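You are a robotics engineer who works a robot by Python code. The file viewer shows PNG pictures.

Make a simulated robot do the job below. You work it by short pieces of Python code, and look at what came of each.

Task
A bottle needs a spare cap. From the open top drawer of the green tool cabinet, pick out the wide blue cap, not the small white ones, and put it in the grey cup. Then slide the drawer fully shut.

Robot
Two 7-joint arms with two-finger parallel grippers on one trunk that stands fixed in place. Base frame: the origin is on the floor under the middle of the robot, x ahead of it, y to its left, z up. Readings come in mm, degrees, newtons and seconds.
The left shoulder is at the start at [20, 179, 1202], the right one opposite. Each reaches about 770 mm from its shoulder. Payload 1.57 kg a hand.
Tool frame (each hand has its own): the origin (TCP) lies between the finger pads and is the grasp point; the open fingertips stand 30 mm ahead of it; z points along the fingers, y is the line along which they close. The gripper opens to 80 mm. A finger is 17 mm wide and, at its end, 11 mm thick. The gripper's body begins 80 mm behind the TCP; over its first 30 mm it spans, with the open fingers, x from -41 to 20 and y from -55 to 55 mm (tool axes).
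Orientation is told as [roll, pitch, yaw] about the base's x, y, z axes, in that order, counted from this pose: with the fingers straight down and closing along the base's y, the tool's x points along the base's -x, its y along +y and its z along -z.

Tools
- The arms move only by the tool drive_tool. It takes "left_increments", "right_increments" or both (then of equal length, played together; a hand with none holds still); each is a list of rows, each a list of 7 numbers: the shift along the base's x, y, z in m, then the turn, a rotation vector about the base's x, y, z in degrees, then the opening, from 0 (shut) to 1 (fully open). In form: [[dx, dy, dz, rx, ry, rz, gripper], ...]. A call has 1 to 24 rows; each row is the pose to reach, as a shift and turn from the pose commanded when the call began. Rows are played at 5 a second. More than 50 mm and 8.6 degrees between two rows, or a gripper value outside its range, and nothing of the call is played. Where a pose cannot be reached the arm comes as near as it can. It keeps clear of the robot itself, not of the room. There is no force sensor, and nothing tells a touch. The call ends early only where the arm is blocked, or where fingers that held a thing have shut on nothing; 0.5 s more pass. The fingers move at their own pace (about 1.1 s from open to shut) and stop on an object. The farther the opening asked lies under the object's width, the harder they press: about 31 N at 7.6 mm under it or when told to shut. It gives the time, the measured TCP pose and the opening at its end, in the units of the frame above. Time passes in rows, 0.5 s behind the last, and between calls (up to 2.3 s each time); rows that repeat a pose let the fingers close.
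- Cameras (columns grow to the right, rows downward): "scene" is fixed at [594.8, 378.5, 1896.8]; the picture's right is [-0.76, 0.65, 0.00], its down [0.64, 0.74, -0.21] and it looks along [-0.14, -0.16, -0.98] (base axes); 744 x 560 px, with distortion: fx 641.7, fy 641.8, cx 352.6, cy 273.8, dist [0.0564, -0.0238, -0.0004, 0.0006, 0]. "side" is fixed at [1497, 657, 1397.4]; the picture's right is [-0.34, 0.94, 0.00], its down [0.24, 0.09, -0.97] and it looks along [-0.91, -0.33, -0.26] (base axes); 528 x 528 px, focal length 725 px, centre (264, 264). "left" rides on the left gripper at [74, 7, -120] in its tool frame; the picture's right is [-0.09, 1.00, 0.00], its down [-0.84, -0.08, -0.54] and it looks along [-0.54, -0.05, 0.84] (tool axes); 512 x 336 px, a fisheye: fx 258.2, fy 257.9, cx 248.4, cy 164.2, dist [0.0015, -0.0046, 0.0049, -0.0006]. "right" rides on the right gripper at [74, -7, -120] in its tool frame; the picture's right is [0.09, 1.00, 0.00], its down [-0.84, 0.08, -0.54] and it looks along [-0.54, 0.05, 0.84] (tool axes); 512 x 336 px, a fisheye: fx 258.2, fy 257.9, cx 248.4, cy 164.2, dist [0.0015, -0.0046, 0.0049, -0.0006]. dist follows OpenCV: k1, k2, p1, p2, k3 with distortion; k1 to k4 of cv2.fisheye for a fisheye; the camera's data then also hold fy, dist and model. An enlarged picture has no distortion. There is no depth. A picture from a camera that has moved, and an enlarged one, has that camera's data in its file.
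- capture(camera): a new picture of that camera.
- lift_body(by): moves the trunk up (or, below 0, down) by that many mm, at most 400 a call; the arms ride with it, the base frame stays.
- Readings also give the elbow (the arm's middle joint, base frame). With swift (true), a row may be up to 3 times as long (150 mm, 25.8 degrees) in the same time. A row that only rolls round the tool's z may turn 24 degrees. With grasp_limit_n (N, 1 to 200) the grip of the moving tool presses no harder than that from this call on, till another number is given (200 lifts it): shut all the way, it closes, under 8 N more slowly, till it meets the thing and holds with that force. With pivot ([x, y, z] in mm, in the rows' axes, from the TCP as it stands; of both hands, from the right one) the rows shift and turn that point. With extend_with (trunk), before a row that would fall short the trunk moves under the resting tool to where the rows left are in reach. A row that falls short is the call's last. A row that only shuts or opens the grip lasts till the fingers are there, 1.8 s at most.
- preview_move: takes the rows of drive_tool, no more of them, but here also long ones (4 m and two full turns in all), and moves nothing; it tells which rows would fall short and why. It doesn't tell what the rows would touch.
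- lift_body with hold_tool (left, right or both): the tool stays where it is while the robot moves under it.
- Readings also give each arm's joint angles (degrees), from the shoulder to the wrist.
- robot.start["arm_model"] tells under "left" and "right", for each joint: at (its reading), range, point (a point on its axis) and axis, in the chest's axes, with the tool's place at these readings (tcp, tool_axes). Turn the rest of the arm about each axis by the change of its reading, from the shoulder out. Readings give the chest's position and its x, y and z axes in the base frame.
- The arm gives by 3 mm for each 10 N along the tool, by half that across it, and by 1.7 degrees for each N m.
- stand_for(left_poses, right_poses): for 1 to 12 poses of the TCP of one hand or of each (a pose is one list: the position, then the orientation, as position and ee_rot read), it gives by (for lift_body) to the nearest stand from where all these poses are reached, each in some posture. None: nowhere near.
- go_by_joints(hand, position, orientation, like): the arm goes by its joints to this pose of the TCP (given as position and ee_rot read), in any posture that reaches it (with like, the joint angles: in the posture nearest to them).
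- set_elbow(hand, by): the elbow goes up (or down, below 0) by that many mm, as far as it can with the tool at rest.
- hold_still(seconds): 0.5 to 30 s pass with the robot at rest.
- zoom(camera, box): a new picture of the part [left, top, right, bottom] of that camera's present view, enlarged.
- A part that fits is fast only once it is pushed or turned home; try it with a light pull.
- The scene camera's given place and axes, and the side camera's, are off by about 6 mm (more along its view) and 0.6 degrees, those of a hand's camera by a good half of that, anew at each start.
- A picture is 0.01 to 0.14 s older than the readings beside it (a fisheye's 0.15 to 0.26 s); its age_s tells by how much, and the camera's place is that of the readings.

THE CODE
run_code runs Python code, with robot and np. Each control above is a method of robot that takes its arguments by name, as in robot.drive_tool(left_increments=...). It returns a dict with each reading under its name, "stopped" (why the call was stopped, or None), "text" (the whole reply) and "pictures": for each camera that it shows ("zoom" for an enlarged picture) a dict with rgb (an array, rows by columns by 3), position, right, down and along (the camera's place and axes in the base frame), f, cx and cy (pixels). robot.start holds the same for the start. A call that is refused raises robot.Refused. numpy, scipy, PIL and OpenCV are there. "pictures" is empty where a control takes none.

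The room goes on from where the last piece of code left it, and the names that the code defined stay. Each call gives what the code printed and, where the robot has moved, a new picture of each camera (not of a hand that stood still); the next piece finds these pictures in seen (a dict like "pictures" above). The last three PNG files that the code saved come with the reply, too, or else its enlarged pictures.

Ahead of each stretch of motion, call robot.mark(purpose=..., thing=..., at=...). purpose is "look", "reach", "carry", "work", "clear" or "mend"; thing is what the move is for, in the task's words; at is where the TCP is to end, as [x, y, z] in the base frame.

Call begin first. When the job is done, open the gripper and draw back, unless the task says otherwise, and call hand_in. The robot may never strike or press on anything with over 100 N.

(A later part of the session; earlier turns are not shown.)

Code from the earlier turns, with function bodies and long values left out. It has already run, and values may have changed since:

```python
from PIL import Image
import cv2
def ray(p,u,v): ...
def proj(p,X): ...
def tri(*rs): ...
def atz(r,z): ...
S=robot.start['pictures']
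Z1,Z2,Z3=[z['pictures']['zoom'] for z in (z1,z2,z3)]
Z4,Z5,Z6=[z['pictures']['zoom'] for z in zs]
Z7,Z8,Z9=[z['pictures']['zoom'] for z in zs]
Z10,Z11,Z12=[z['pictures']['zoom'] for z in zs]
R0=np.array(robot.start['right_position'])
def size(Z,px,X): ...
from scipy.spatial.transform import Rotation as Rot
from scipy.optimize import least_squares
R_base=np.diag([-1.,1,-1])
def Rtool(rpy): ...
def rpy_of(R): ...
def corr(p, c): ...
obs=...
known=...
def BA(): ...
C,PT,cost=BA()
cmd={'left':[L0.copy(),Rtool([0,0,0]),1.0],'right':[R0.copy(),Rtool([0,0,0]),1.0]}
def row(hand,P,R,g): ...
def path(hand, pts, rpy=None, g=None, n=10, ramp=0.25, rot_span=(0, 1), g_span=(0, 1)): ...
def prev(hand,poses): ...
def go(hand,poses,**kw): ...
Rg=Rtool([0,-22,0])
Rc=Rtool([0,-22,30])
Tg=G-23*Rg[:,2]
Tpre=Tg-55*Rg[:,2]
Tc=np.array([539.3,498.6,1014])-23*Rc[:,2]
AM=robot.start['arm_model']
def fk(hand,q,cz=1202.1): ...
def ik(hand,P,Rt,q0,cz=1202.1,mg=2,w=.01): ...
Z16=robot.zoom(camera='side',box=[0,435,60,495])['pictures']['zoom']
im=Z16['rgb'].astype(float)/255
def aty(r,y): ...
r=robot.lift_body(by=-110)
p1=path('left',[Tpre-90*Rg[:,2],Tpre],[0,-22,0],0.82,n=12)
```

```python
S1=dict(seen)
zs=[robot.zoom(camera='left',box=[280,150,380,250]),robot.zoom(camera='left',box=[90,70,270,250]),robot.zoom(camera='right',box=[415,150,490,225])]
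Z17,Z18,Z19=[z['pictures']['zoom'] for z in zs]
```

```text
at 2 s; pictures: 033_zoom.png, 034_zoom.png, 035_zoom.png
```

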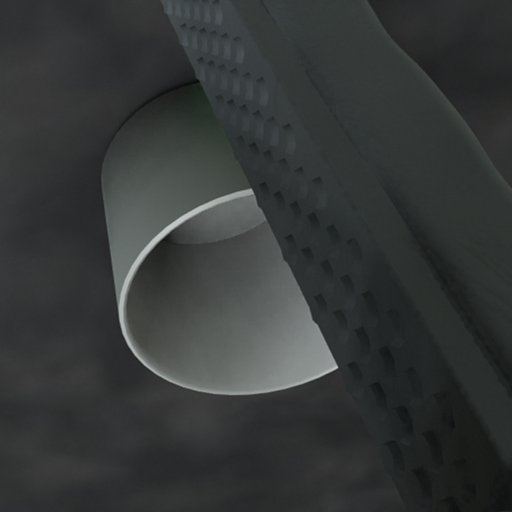

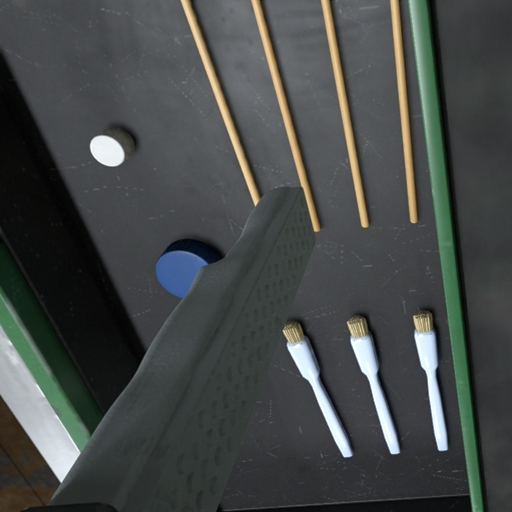

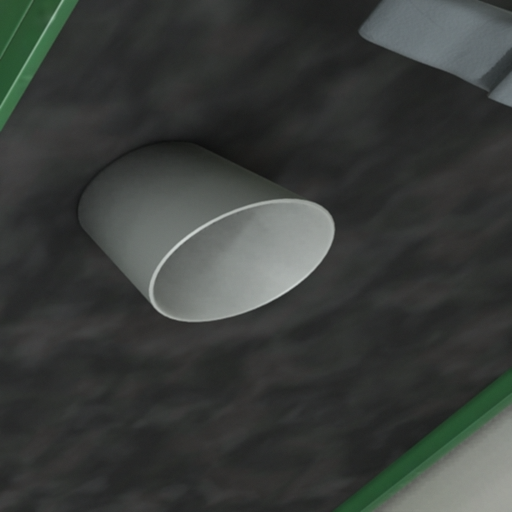

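```python
r=go('left',p1)
```

```text
clock: 4.7
left_position: [510.6, 185.1, 934.7]
left_ee_rot: [0.1, -21.9, 0.1]
left_grip_width: 67.0
left_joint angles: [-52.3, 144.2, 42.0, 96.9, 100.7, -51.0, 51.9]
left_elbow: [226.5, 334.1, 1226.3]
right_position: [395.8, 62.8, 1192.2]
right_ee_rot: [0.0, -0.1, -0.1]
right_grip_width: 80.1
right_joint angles: [130.1, -7.2, -91.0, 40.0, -57.7, 115.3, -125.6]
right_elbow: [242.0, -113.5, 1274.9]
left joints allow a turn about the tool's z of: [220.0, -120.0]
trunk travel left (down, up): [-145.0, 425.0]
chest position: [0.1, 0.8, 1090.7]
chest axes: [[1.0, 0.0, 0.0], [0.0, 1.0, -0.0001], [0.0, 0.0001, 1.0]]
stopped None cmd [510.8 185.5 936.8] [  0. -22.   0.]
at 5 s; pictures: scene, left, side
```

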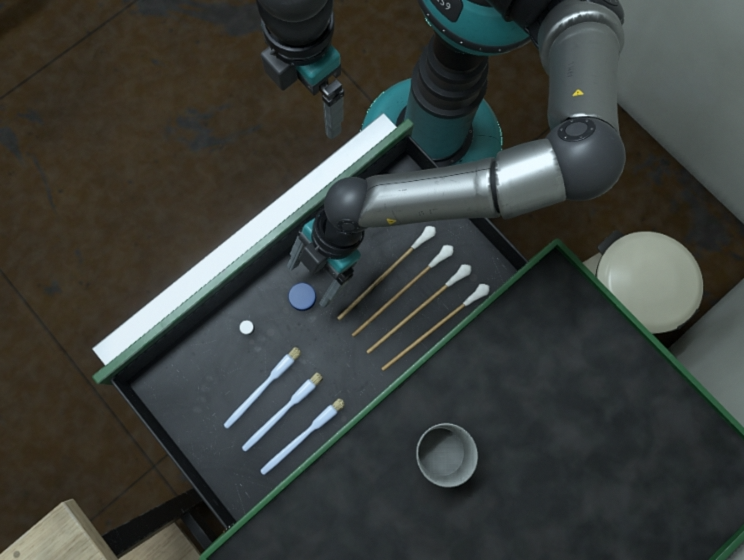

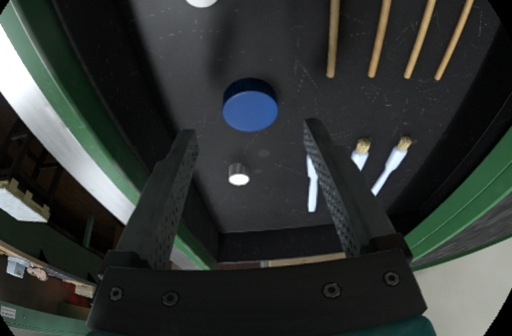

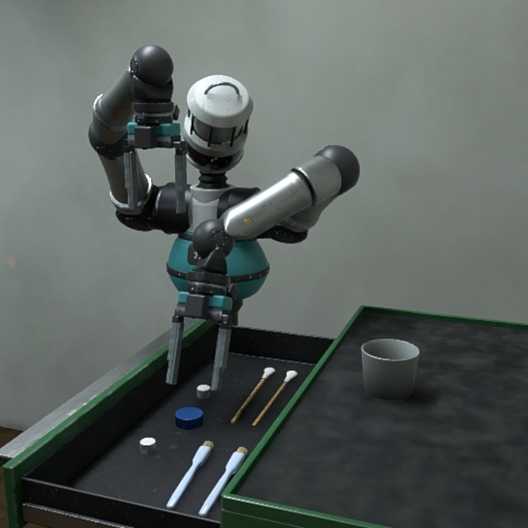

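```python
S2=dict(seen);r2=r
zs=[robot.zoom(camera='left',box=[160,40,350,230]),robot.zoom(camera='side',box=[150,350,240,440]),robot.zoom(camera='scene',box=[260,240,360,325])]
Z20,Z21,Z22=[z['pictures']['zoom'] for z in zs]
def tp(r,v,h='left'): return np.array(r[h+'_position'])+Rtool(r[h+'_ee_rot'])@np.array(v,float)
for c,Z in (('left',Z20),('side',Z21),('scene',Z22)):
    q=corr(Z,C[c]);print(c,'cap',proj(q,PT['blue']),[proj(q,tp(r2,[sx*8.5,sy*33.5,30])) for sy in (-1,1) for sx in (-1,1)])
```

```text
left cap [238.  226.3] [array([117.7, 310. ]), array([105.2, 253.8]), array([361.3, 291.6]), array([362.9, 233.1])]
side cap [229.5 372.6] [array([129.7, 204.4]), array([156.1, 203.2]), array([355. , 239.7]), array([378.7, 238. ])]
scene cap [319.6 371.9] [array([247.8, 207.3]), array([301.2, 170.5]), array([431.4, 418.9]), array([483.9, 379.9])]
at 5 s; pictures: 038_zoom.png, 039_zoom.png, 040_zoom.png
```

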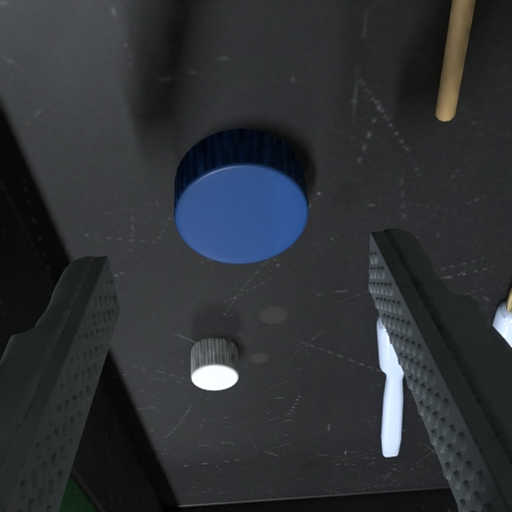

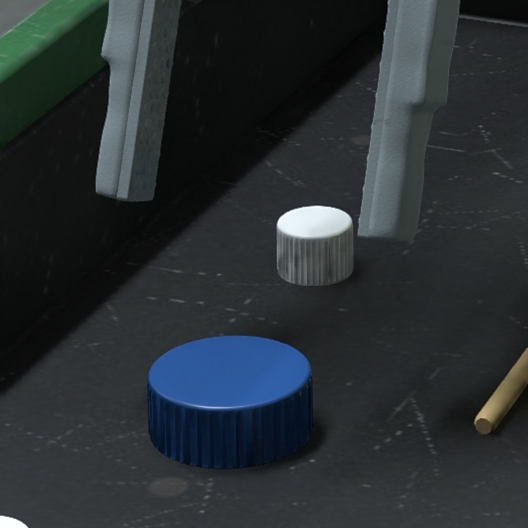

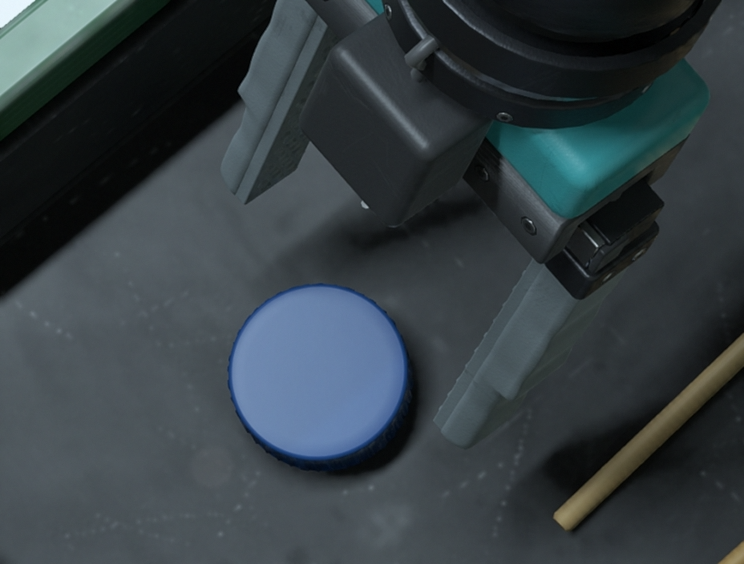

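```python
obs['blue']+=[('left',Z20,241.5,214.5),('side',Z21,230,372)]
obs['wf']+=[('left',Z20,215,377)]
obs['sw1']+=[('left',Z20,445,117)]
obs['wn']+=[('left',Z18,107,151)]
obs['sw2']+=[('left',Z18,316,231)];obs['sw3']+=[('left',Z18,365,226)]
obs['cup']=obs['cup'][:2]+[('right',Z19,243,260)]
known+=[('left',Z20,107,256,tp(r2,[8,-33.5,30])),('left',Z20,371,232,tp(r2,[8,33.5,30])),('left',Z20,119,311,tp(r2,[-8,-33.5,30])),('left',Z20,368,289,tp(r2,[-8,33.5,30])),
('side',Z21,128,202,tp(r2,[-8,-33.5,30])),('side',Z21,359,237,tp(r2,[-8,33.5,30])),('scene',Z22,245,205,tp(r2,[-8,-33.5,30])),('scene',Z22,433,420,tp(r2,[-8,33.5,30]))]
C,PT,cost=BA();print(cost)
for k,v in C.items():print(k,np.round(v,2).tolist())
for k,v in PT.items():print(k,v,tri(*[ray(corr(p,C[c]),u,v_) for c,p,u,v_ in obs[k]])[1])
print(size(corr(Z20,C['left']),133,PT['blue']))
q=corr(Z21,C['side']);d=PT['blue']-q['position'];d[2]=0;d/=np.linalg.norm(d)
for h in (0,16,17,18,19): print(h,proj(q,PT['blue']-22.3*d-[0,0,h]))
```

```text
23.848885205140796
scene [-0.36, -0.47, 5.6, -0.24, -0.11, 0.1]
side [-4.16, 1.19, 5.77, 0.05, 0.52, -0.17]
left [-1.04, -0.54, 7.39, 0.39, 0.1, 0.03]
right [3.91, -0.43, -0.39, 0.06, 0.39, -0.03]
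blue [538.7 185.5 868.4] [0.4 0.4 1.  0.2 1.1 0.3]
wn [439.8 165.4 867.3] [0.4 0.5 0.2 0.9 0.8]
wf [638.9 165.5 865.4] [0.4 0.6 0.1 1. ]
ffo [853.5  85.9 927.7] [0.9 0.3 0.7]
ffi [852.8  99.6 927.7] [0.4 0.3 0.4]
fno [227.5  85.8 930.9] [0.6 0.7 0.2]
fni [226.5  99.8 930.7] [0.4 1.1 0.7]
lno [251.1  53.  929.4] [0.2 0.2 0.1]
lni [251.4  85.2 930. ] [0.2 0.4 0.4]
lfo [829.4  52.5 924.2] [0.3 0.3]
floorc [242.  115.7 852.1] [1.  2.  1.1]
cup [ 538.5  498.9 1020.2] [0.6 0.2 0.4]
sw1 [517.9 250.4 854.9] [0.7 0.9 0.3 1.  0.6]
sw2 [518.  286.6 856.4] [0.2 0.7 0.5 0.4 0.8]
sw3 [517.6 322.7 857.1] [0.3 0.  0.4 0.1]
42.886174906515244
0 [230.8 410.9]
16 [232.1 465.5]
17 [232.2 468.9]
18 [232.2 472.3]
19 [232.3 475.7]
at 5 s; pictures: none, as the robot has not moved
```

```python
cmd['left'][0]=np.array(r2['left_position'])
Tg=np.array([538.5,185.5,863.3])-24*Rg[:,2];print(Tg)
p2=path('left',[Tg],n=5,ramp=.4)
r=go('left',p2+[(Tg,Rg,.82),(Tg,Rg,0)],grasp_limit_n=12)
r3=r
zs=[robot.zoom(camera='side',box=[150,360,240,450]),robot.zoom(camera='left',box=[170,60,330,220])]
Z23,Z24=[z['pictures']['zoom'] for z in zs]
```

```text
[529.5 185.5 885.6]
clock: 7.6
left_position: [530.5, 185.4, 888.0]
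left_ee_rot: [0.0, -22.0, 0.0]
left_grip_width: 43.7
left_joint angles: [-59.8, 147.1, 41.0, 91.4, 98.2, -45.8, 52.2]
left_elbow: [251.7, 320.7, 1200.7]
right_position: [395.9, 62.8, 1192.1]
right_ee_rot: [0.0, 0.0, -0.1]
right_grip_width: 80.1
right_joint angles: [130.1, -7.2, -91.0, 40.0, -57.7, 115.3, -125.6]
right_elbow: [240.8, -117.8, 1273.1]
left joints allow a turn about the tool's z of: [220.0, -120.0]
trunk travel left (down, up): [-145.0, 425.0]
chest position: [0.1, 0.7, 1090.6]
chest axes: [[1.0, 0.0, 0.0], [0.0, 1.0, 0.0], [0.0, 0.0, 1.0]]
stopped None cmd [529.5 185.5 885.6] [  0. -22.   0.]
at 8 s; pictures: scene, left, side, 042_zoom.png, 043_zoom.png
```

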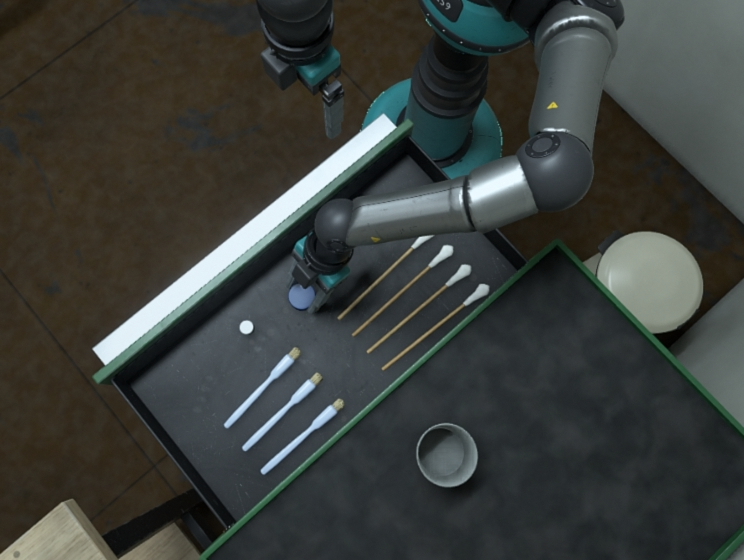

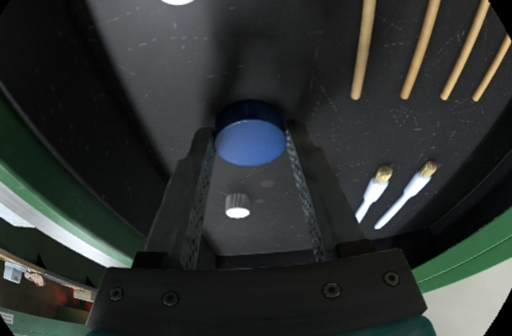

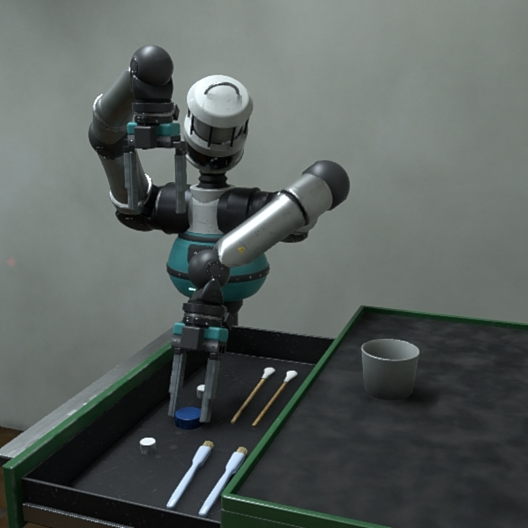

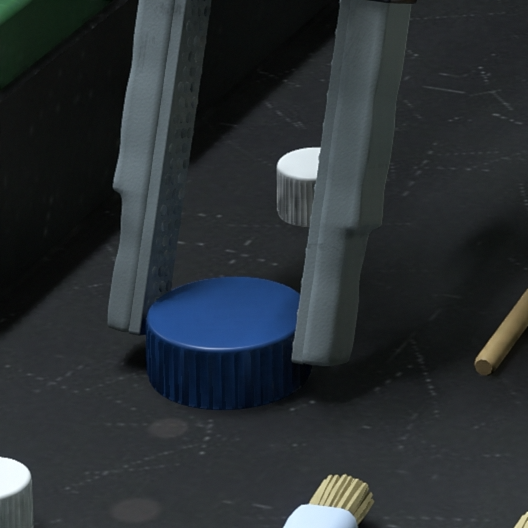

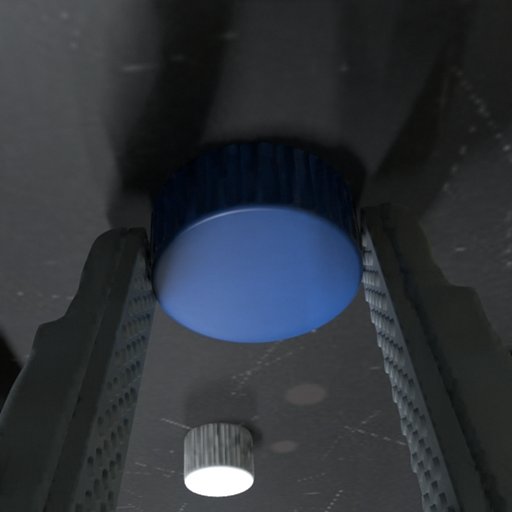

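```python
capb_tool=Rg.T@(np.array([538.6,185.4,851.5])-np.array(r3['left_position']));print(capb_tool)
cmd['left'][0]=np.array([530.,185.7,887.8])
cup=PT['cup']
Tabv=np.array([cup[0],cup[1],1038])-Rc@capb_tool
Trel=np.array([cup[0],cup[1],999])-Rc@capb_tool
p3=path('left',[[515,190,1020],[505,290,1088],Tabv],[0,-22,30],n=16,rot_span=(.2,.95))
for P,R,g in p3: print(P+R@capb_tool)
pr=prev('left',p3+[(Trel,Rc,0)])
if 'every row' in pr['text']:
    robot.mark(purpose='carry',thing='wide blue cap',at=Trel.round(1).tolist())
    r4=go('left',p3)
    zs=[robot.zoom(camera='side',box=[340,290,450,400]),robot.zoom(camera='left',box=[160,10,340,190]),robot.zoom(camera='scene',box=[390,390,510,500])]
    Z25,Z26,Z27=[z['pictures']['zoom'] for z in zs]
```

```text
[ 6.2  0.  36.9]
[537.5 185.9 856.3]
[536.  187.  869.6]
[533.6 190.3 891. ]
[530.3 198.7 919.8]
[527.  214.4 950.1]
[524.6 236.5 976.5]
[523.3 263.8 997.7]
[ 523.   294.5 1013.7]
[ 523.8  327.2 1025.1]
[ 525.5  360.9 1032.7]
[ 527.9  395.2 1037.3]
[ 530.9  429.7 1039.4]
[ 533.9  459.7 1039.6]
[ 536.3  481.3 1039. ]
[ 537.9  494.3 1038.3]
[ 538.5  498.9 1038. ]
every row is in reach
clock: 11.3
left_position: [530.5, 493.8, 1073.0]
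left_ee_rot: [0.0, -21.8, 30.0]
left_grip_width: 43.7
left_joint angles: [-54.1, 137.8, 42.1, 34.6, 116.8, -78.4, 14.1]
left_elbow: [217.4, 362.4, 1209.3]
right_position: [395.9, 62.6, 1192.1]
right_ee_rot: [0.0, -0.1, -0.1]
right_grip_width: 80.1
right_joint angles: [130.1, -7.2, -91.0, 40.0, -57.8, 115.3, -125.6]
right_elbow: [241.1, -115.6, 1277.1]
left joints allow a turn about the tool's z of: [190.0, -160.0]
trunk travel left (down, up): [-145.0, 425.0]
chest position: [0.1, 0.6, 1090.7]
chest axes: [[1.0, 0.0, 0.0], [0.0, 1.0, 0.0001], [0.0, -0.0001, 1.0]]
stopped None cmd [ 531.5  494.9 1074.5] [ -0. -22.  30.]
at 11 s; pictures: scene, left, side, 047_zoom.png, 048_zoom.png, 049_zoom.png
```

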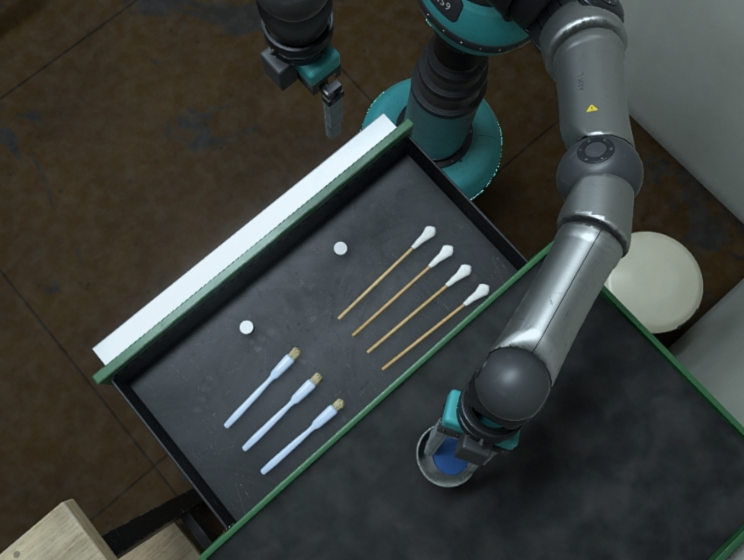

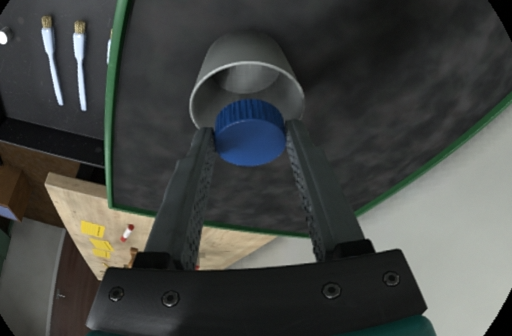

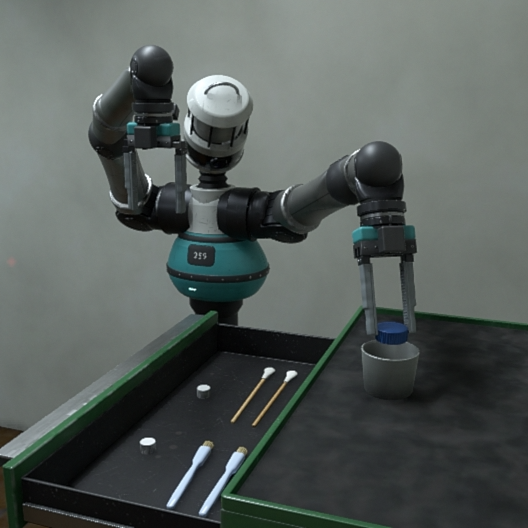

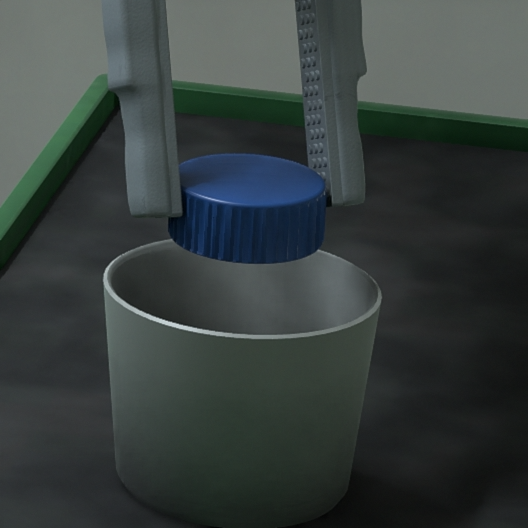

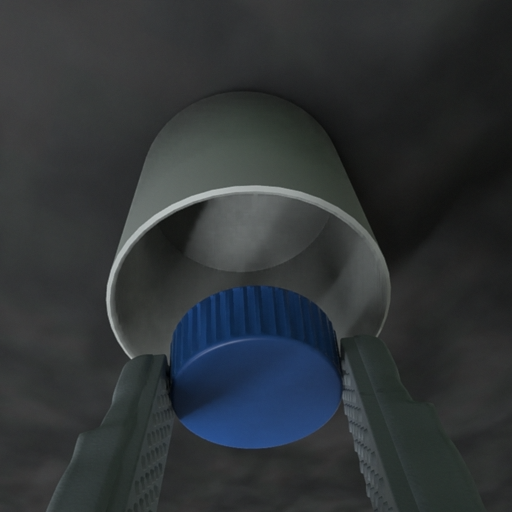

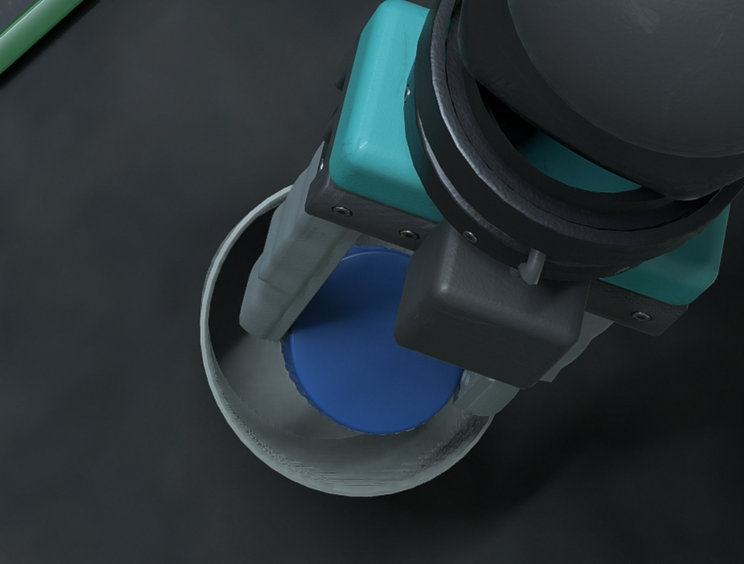

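```python
qs,ql,qc=corr(Z25,C['side']),corr(Z26,C['left']),corr(Z27,C['scene'])
capt=tri(ray(qs,249,180),ray(ql,257.5,393),ray(qc,377,338));print('cap top seen',capt,'expected',tp(r4,capb_tool)+[0,0,16.8])
def circ(q,px,z):
    P=np.array([atz(ray(q,u,v),z)[:2] for u,v in px])
    s=least_squares(lambda x:np.linalg.norm(P-x[:2],axis=1)-x[2],np.r_[P.mean(0),30]);return s.x,np.abs(s.fun).max()
px=[(107,300),(116,260),(150,220),(200,193),(250,186),(300,193),(350,219),(381,255),(390,290),(380,335),(128,358)]
for z in (1016,1018,1020,1022): print(z,circ(ql,px,z))
print('scene rim',circ(corr(Z4,C['scene']),[(201,275),(357,121),(513,288),(360,446)],1020))
print('scene inner rim',circ(corr(Z4,C['scene']),[(206,275),(357,127),(508,288),(360,440)],1020))
print('scene bottom',circ(corr(Z4,C['scene']),[(209,270),(325,147),(442,268),(326,388)],961))
print('finger span',size(qs,365-127,capt[0]), 'cup',size(qs,382-103,cup))
```

```text
cap top seen (array([ 538.2,  499.1, 1053.7]), array([0.5, 1.3, 1.4])) expected [ 537.4  497.8 1053.3]
1016 (array([547.5, 503.6,  41.5]), np.float64(0.35464978605667596))
1018 (array([545.9, 502.7,  40.9]), np.float64(0.34947807958497634))
1020 (array([544.3, 501.9,  40.3]), np.float64(0.3443063730335183))
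1022 (array([542.6, 501.1,  39.7]), np.float64(0.33913466652590074))
scene rim (array([538.8, 498.3,  39.6]), np.float64(0.11748131051889033))
scene inner rim (array([538.9, 498.3,  38.2]), np.float64(0.015598450506388417))
scene bottom (array([538.8, 498. ,  31.5]), np.float64(0.014888109633055535))
finger span 68.79933350317643 cup 81.32075426523626
at 11 s; pictures: none, as the robot has not moved
```

```python
cmd['left'][0]=np.array(r4['left_position'])
Trel=np.r_[cmd['left'][0][:2]+4.5*np.array([.866,.5]),1035.0]
r5=go('left',path('left',[Trel],n=4,ramp=.4))
robot.mark(purpose='clear',thing='wide blue cap',at=Trel.round(1).tolist())
r6=go('left',[(Trel,Rc,.6)])
zs=[robot.zoom(camera='side',box=[340,290,450,400]),robot.zoom(camera='scene',box=[390,390,510,500])]
```

```text
clock: 12.4
left_position: [534.9, 496.9, 1033.9]
left_ee_rot: [0.0, -21.9, 30.0]
left_grip_width: 43.7
left_joint angles: [-55.7, 134.6, 41.4, 41.1, 115.5, -72.8, 17.4]
left_elbow: [213.1, 371.2, 1195.5]
right_position: [395.9, 62.7, 1192.1]
right_ee_rot: [0.0, 0.0, -0.1]
right_grip_width: 80.1
right_joint angles: [130.1, -7.2, -91.0, 40.0, -57.7, 115.3, -125.6]
right_elbow: [236.9, -112.5, 1276.0]
left joints allow a turn about the tool's z of: [190.0, -160.0]
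trunk travel left (down, up): [-145.0, 425.0]
chest position: [0.1, 0.7, 1090.7]
chest axes: [[1.0, 0.0, 0.0], [0.0, 1.0, 0.0], [0.0, 0.0, 1.0]]
stopped None cmd [ 534.4  496.1 1035. ] [ -0. -22.  30.]
clock: 13.0
left_position: [534.9, 496.9, 1034.0]
left_ee_rot: [0.0, -21.9, 30.0]
left_grip_width: 45.8
left_joint angles: [-55.8, 134.7, 41.4, 41.0, 115.5, -72.8, 17.3]
left_elbow: [213.1, 371.2, 1195.5]
right_position: [395.9, 62.7, 1192.1]
right_ee_rot: [0.0, 0.0, -0.1]
right_grip_width: 80.1
right_joint angles: [130.1, -7.2, -91.0, 40.0, -57.7, 115.3, -125.6]
right_elbow: [236.9, -112.5, 1276.0]
left joints allow a turn about the tool's z of: [190.0, -160.0]
trunk travel left (down, up): [-145.0, 425.0]
chest position: [0.1, 0.7, 1090.7]
chest axes: [[1.0, 0.0, 0.0], [0.0, 1.0, 0.0], [0.0, 0.0, 1.0]]
stopped None cmd [ 534.4  496.1 1035. ] [  0. -22.  30.]
at 13 s; pictures: scene, left, side, 053_zoom.png, 054_zoom.png
```

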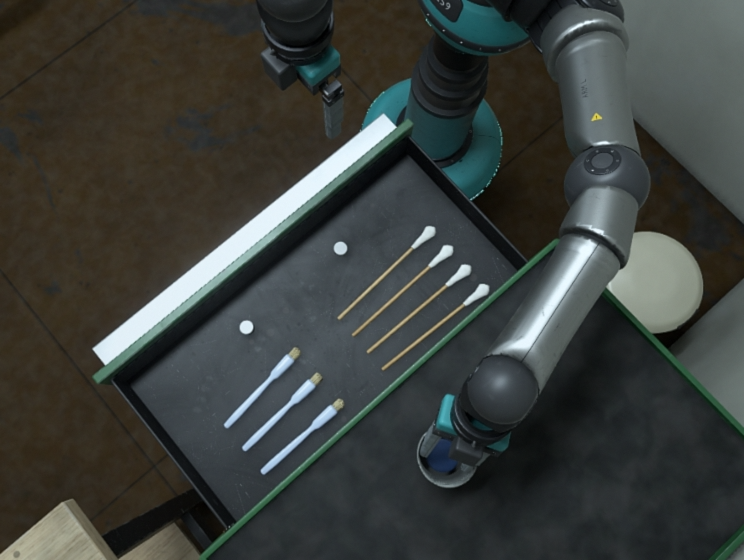

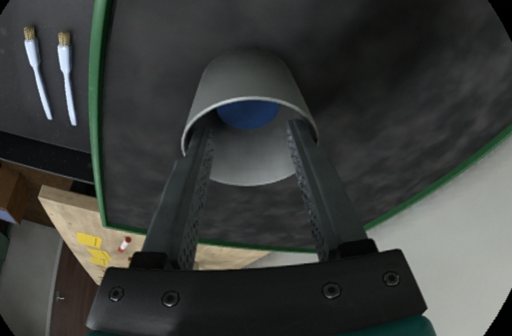

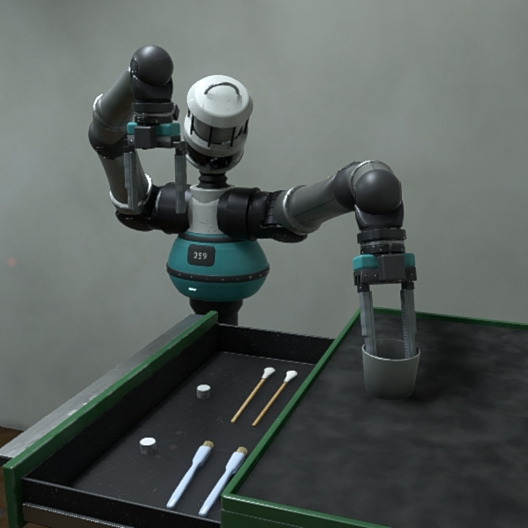

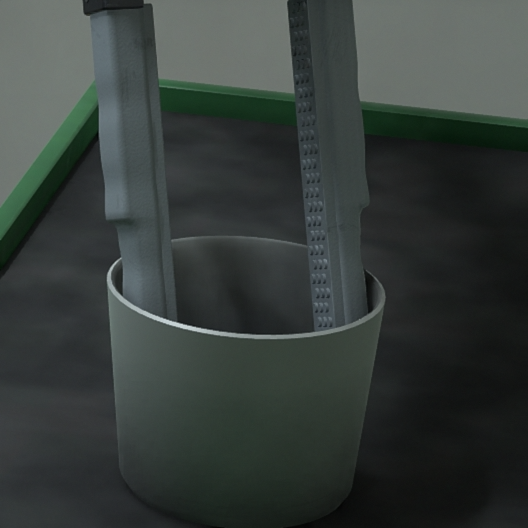

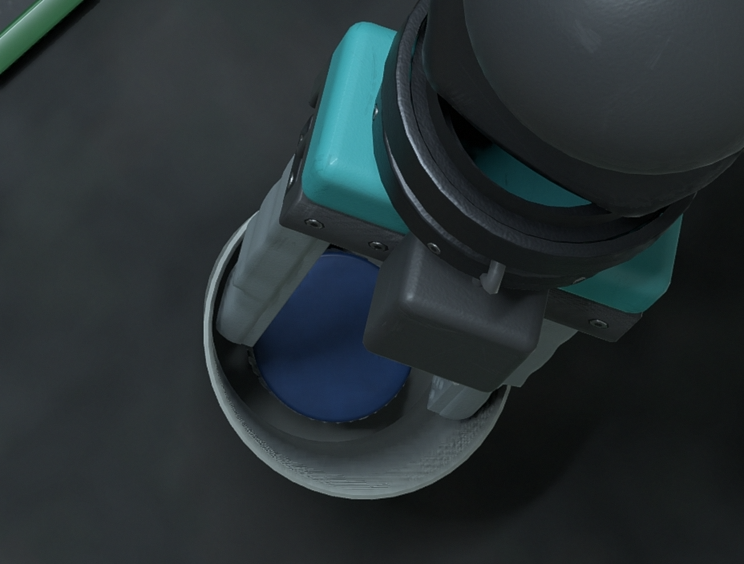

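```python
Tback=np.array([475,462,1125.])
p4=path('left',[Trel+[-4,-2.3,60],Tback],g=1.0,n=7,ramp=.4,g_span=(.5,1))
pr=prev('left',p4)
if 'every row' in pr['text']:
    robot.mark(purpose='clear',thing='grey cup',at=Tback.tolist())
    r7=go('left',p4)
cmd['right'][0]=np.array(r7['right_position'])
for rpy,x in (([0,-75,60],500),([0,-80,60],520),([0,-80,70],480),([0,-80,70],500),([0,-80,75],470),([0,-70,65],480)):
    Rr=Rtool(rpy);T1=np.array([x,25,917])-30*Rr[:,2];print(rpy,x)
    pp=path('right',[[410,-30,1080],T1+[-20,-90,0],T1],rpy,0,n=18,rot_span=(0,.8))
    prev('right',pp+[(T1+[0,y,0],Rr,0) for y in (100,200,300,345)])
zs=[robot.zoom(camera='right',box=[380,0,480,100]),robot.zoom(camera='scene',box=[480,220,580,300])]
Z28,Z29=[z['pictures']['zoom'] for z in zs]
Image.fromarray(r3['pictures']['left']['rgb'][100:336,300:512]).resize((848,944),Image.BICUBIC).save('under.png') if r3['pictures'] else None
```

```text
every row is in reach
clock: 14.7
left_position: [476.7, 463.0, 1124.7]
left_ee_rot: [0.1, -22.2, 29.9]
left_grip_width: 49.3
left_joint angles: [-33.7, 129.9, 37.9, 60.9, 109.6, -83.1, 27.7]
left_elbow: [148.9, 389.6, 1241.9]
right_position: [395.8, 62.7, 1191.9]
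right_ee_rot: [0.0, 0.0, -0.1]
right_grip_width: 80.1
right_joint angles: [130.0, -7.2, -91.0, 40.0, -57.7, 115.3, -125.6]
right_elbow: [236.9, -112.5, 1276.0]
left joints allow a turn about the tool's z of: [200.0, -150.0]
trunk travel left (down, up): [-145.0, 425.0]
chest position: [0.2, 0.6, 1090.6]
chest axes: [[1.0, 0.0, -0.0001], [0.0, 1.0, 0.0001], [0.0001, -0.0001, 1.0]]
stopped None cmd [ 475.  462. 1125.] [  0. -22.  30.]
[0, -75, 60] 500
every row is in reach
[0, -80, 60] 520
every row is in reach
[0, -80, 70] 480
right hand would fall short: row 12 (row 12: joint 7 at its end (1 is at the shoulder); short by 26.0 mm and 10.0 degrees; another posture of the arm reaches the last pose; with extend_with the robot looks for a place from which the rows are in reach)
[0, -80, 70] 500
right hand would fall short: row 12, 13 (row 12: joint 7 at its end (1 is at the shoulder); short by 26.0 mm and 11.0 degrees; another posture of the arm reaches the last pose; with extend_with the robot looks for a place from which the rows are in reach)
[0, -80, 75] 470
right hand would fall short: row 11, 12, 13, 14, 15, 16, 17 (row 11: joint 7 at its end (1 is at the shoulder); short by 12.0 mm and 6.0 degrees; another posture of the arm reaches the last pose; with extend_with the robot looks for a place from which the rows are in reach)
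[0, -70, 65] 480
right hand would fall short: row 12, 13 (row 12: joint 7 at its end (1 is at the shoulder); short by 7.0 mm and 3.0 degrees; another posture of the arm reaches the last pose; with extend_with the robot looks for a place from which the rows are in reach)
at 19 s; pictures: scene, left, side, 064_zoom.png, 065_zoom.png
```

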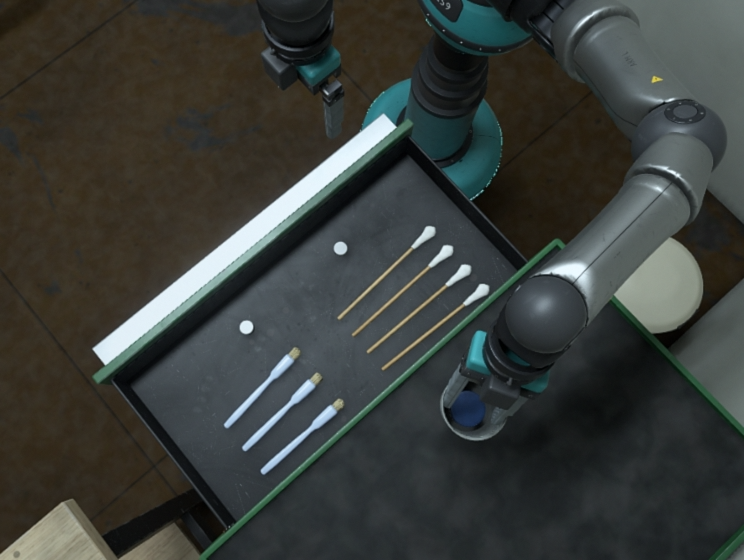

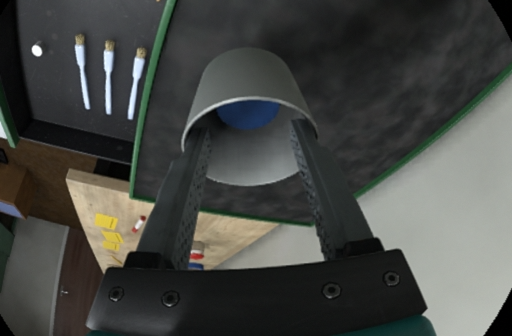

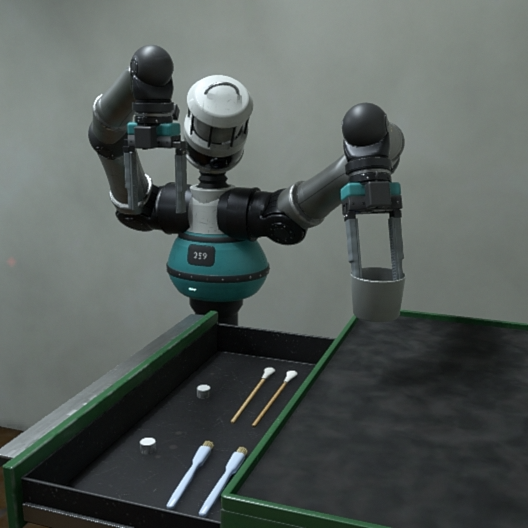

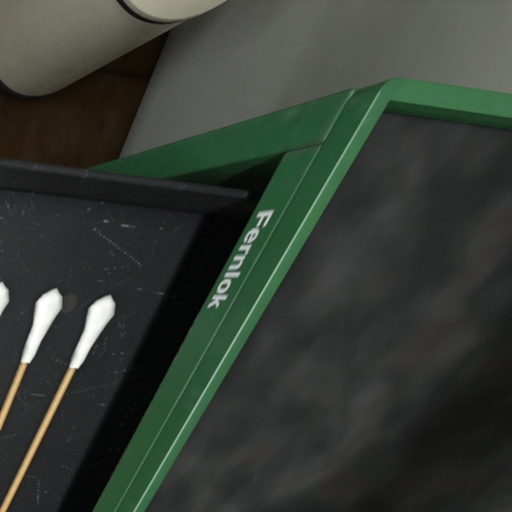

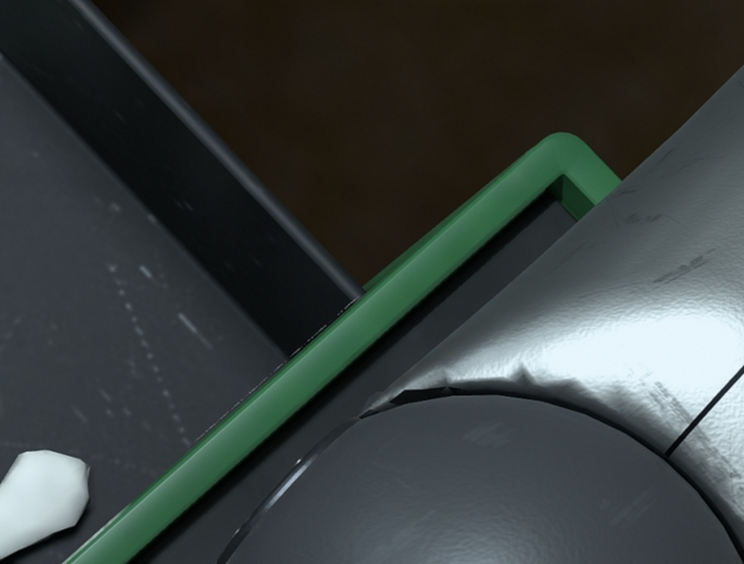

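```python
zs=[robot.zoom(camera='side',box=[325,225,435,335]),robot.zoom(camera='left',box=[160,20,340,200])]
Z30,Z31=[z['pictures']['zoom'] for z in zs]
d=np.array(r7['left_position'])-np.array(r6['left_position']);print(d)
q=corr(Z30,C['side']);im=Z30['rgb'].copy()
c0=cup+[0,1.2,0]
for z,rr in ((0,40.3),(-62,34.5)):
    for a in np.linspace(0,2*np.pi,60):
        u,v=proj(q,c0+d+[rr*np.cos(a),rr*np.sin(a),z]);cv2.circle(im,(int(round(u)),int(round(v))),1,(255,0,0),-1)
q=corr(Z11,C['side']);im2=Z11['rgb'].copy()
for z,rr in ((0,40.3),(-62,34.5)):
    for a in np.linspace(0,2*np.pi,60):
        u,v=proj(q,cup+[rr*np.cos(a),rr*np.sin(a),z]);cv2.circle(im2,(int(round(u)),int(round(v))),1,(255,0,0),-1)
Image.fromarray(np.hstack([im,im2])).save('cup.png')
Image.fromarray(Z31['rgb']).save('cup2.png')
```

```text
[-58.2 -33.9  90.7]
at 21 s; pictures: cup.png, cup2.png
```

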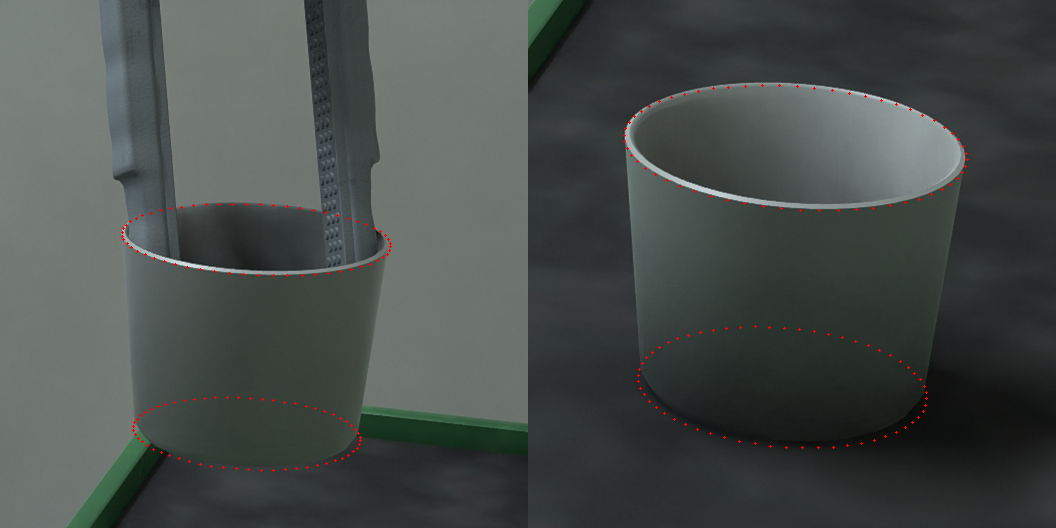

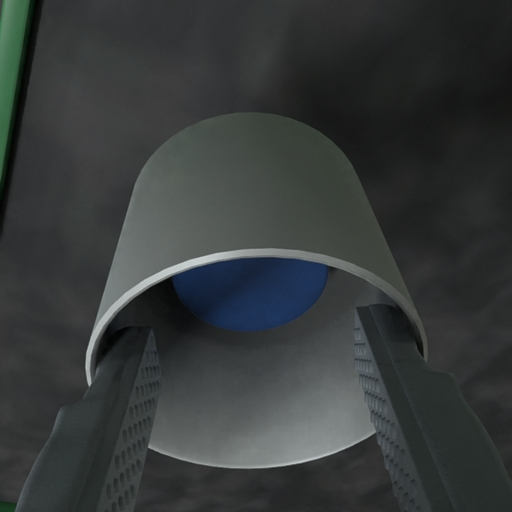

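```python
cmd['left'][0]=np.array(r7['left_position'])
Tset=np.array([534.8,496.2,1034.6])
robot.mark(purpose='mend',thing='grey cup',at=Tset.tolist())
r8=go('left',path('left',[Tset+[-4,-2.3,60],Tset],n=9,ramp=.45))
zs=[robot.zoom(camera='side',box=[345,325,435,415])]
if abs(r8['left_position'][2]-1034)<1.6:
    r9=go('left',[(Tset,Rc,.35)])
    zs=[robot.zoom(camera='side',box=[345,325,435,415]),robot.zoom(camera='scene',box=[390,400,510,510])]
```

```text
clock: 23.9
left_position: [531.7, 494.7, 1035.1]
left_ee_rot: [0.1, -22.1, 29.9]
left_grip_width: 50.3
left_joint angles: [-54.6, 133.8, 41.2, 43.5, 114.4, -72.3, 18.7]
left_elbow: [209.3, 377.0, 1197.5]
right_position: [395.7, 62.8, 1192.1]
right_ee_rot: [0.0, 0.0, -0.1]
right_grip_width: 80.1
right_joint angles: [130.1, -7.2, -91.0, 40.1, -57.7, 115.3, -125.5]
right_elbow: [240.0, -115.8, 1275.1]
left joints allow a turn about the tool's z of: [190.0, -160.0]
trunk travel left (down, up): [-145.0, 425.0]
chest position: [0.2, 0.7, 1090.6]
chest axes: [[1.0, 0.0, -0.0001], [0.0, 1.0, 0.0], [0.0001, 0.0, 1.0]]
stopped None cmd [ 534.8  496.2 1034.6] [  0. -22.  30.]
clock: 26.2
left_position: [531.6, 494.7, 1035.5]
left_ee_rot: [0.0, -22.2, 29.9]
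left_grip_width: 29.5
left_joint angles: [-54.6, 133.8, 41.2, 43.6, 114.4, -72.3, 18.7]
left_elbow: [208.0, 376.5, 1199.7]
right_position: [395.6, 62.8, 1192.1]
right_ee_rot: [0.0, 0.0, -0.1]
right_grip_width: 80.1
right_joint angles: [130.1, -7.2, -91.0, 40.1, -57.7, 115.3, -125.5]
right_elbow: [240.0, -115.8, 1275.1]
left joints allow a turn about the tool's z of: [190.0, -160.0]
trunk travel left (down, up): [-145.0, 425.0]
chest position: [0.1, 0.7, 1090.6]
chest axes: [[1.0, 0.0, 0.0], [0.0, 1.0, 0.0], [0.0, 0.0, 1.0]]
stopped None cmd [ 534.8  496.2 1034.6] [  0. -22.  30.]
at 26 s; pictures: scene, left, side, 070_zoom.png, 072_zoom.png, 073_zoom.png
```

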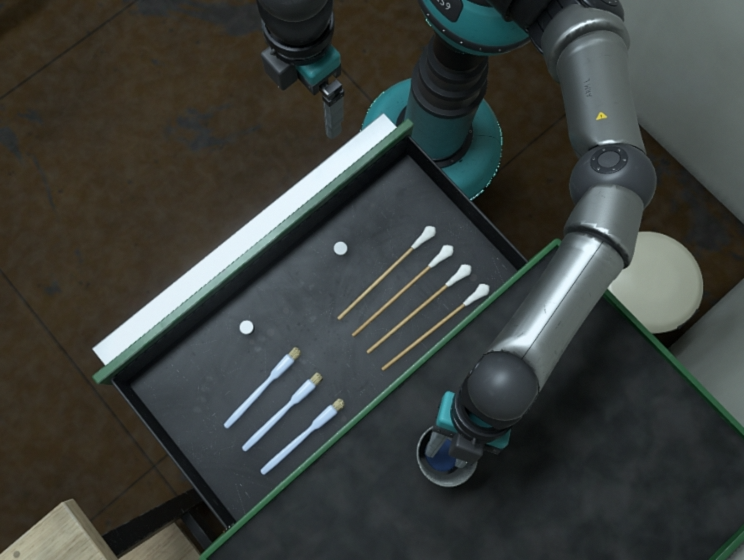

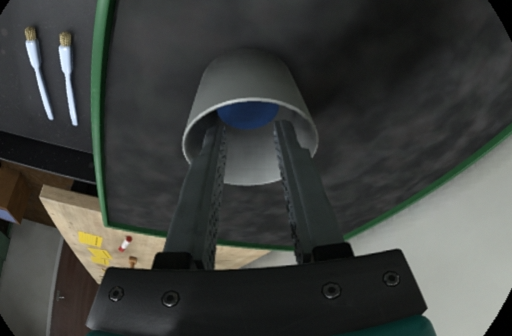

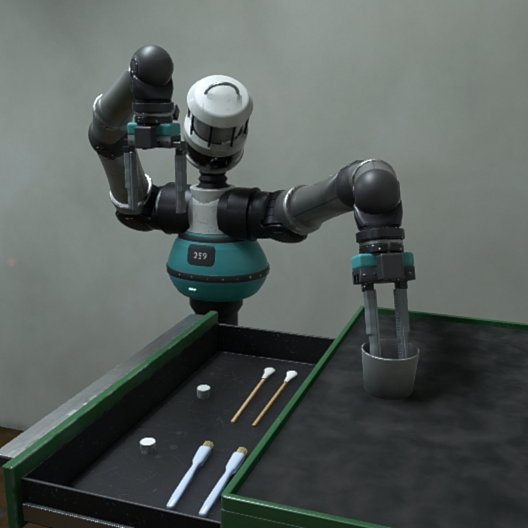

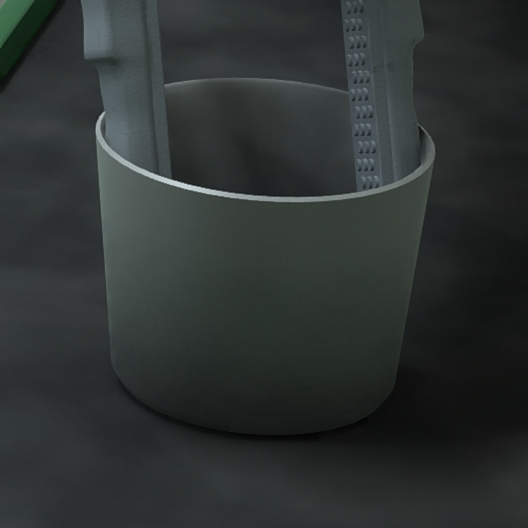

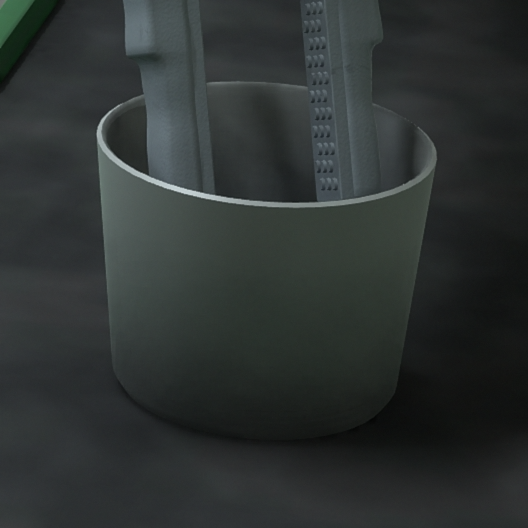

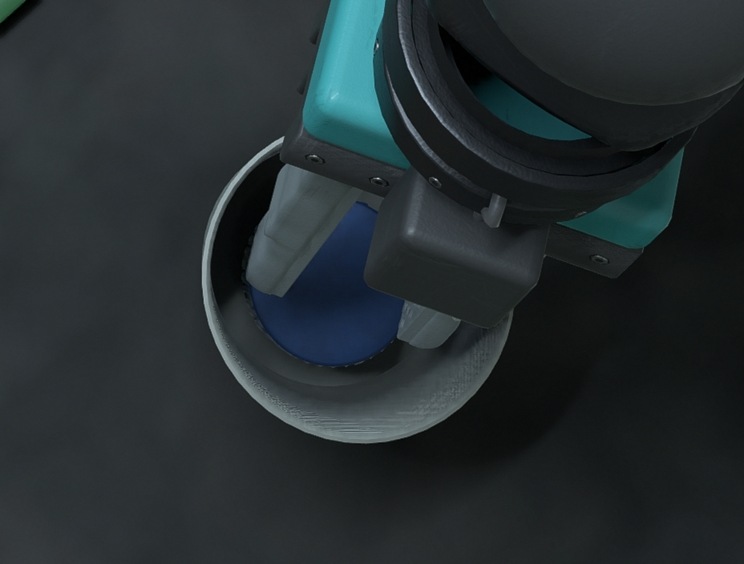

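```python
cmd['left'][0]=np.array(r9['left_position'])
robot.mark(purpose='clear',thing='grey cup',at=Tback.tolist())
r10=go('left',path('left',[cmd['left'][0]+[-4,-2.3,60],Tback],g=1.0,n=7,ramp=.4,g_span=(.65,1)))
Z32=robot.zoom(camera='scene',box=[390,400,510,510])['pictures']['zoom']
print('cab near corner',tri(ray(corr(Z29,C['scene']),561,128),ray(corr(Z28,C['right']),391,78),ray(corr(Z3,C['side']),193,83)))
print('cab far corner',tri(ray(corr(S['scene'],C['scene']),200,556),ray(corr(Z12,C['side']),183,337),ray(corr(Z8,C['left']),447,478)))
for u,v in ((354,90),(321,145),(284,153),(92,167)): print(aty(ray(corr(Z28,C['right']),u,v),389))
```

```text
clock: 27.9
left_position: [476.6, 463.7, 1124.3]
left_ee_rot: [-0.2, -22.3, 29.8]
left_grip_width: 79.3
left_joint angles: [-34.0, 129.9, 38.4, 60.5, 109.5, -83.2, 27.5]
left_elbow: [148.4, 388.1, 1245.8]
right_position: [395.5, 62.8, 1192.1]
right_ee_rot: [0.0, 0.0, -0.1]
right_grip_width: 80.1
right_joint angles: [130.1, -7.2, -91.0, 40.1, -57.7, 115.3, -125.5]
right_elbow: [240.0, -115.8, 1275.1]
left joints allow a turn about the tool's z of: [200.0, -150.0]
trunk travel left (down, up): [-145.0, 425.0]
chest position: [0.0, 0.6, 1090.7]
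chest axes: [[1.0, 0.0, 0.0001], [0.0, 1.0, 0.0001], [-0.0001, -0.0001, 1.0]]
stopped None cmd [ 475.  462. 1125.] [  0. -22.  30.]
cab near corner (array([204.8, 384.7, 970.5]), array([1. , 0.6, 0.6]))
cab far corner (array([872.8, 384.3, 964. ]), array([0.6, 1. , 1. ]))
[204.2 389.  949.8]
[225.4 389.  948.4]
[225.1 389.  927.2]
[202. 389. 735.]
at 28 s; pictures: scene, left, side, 076_zoom.png
```

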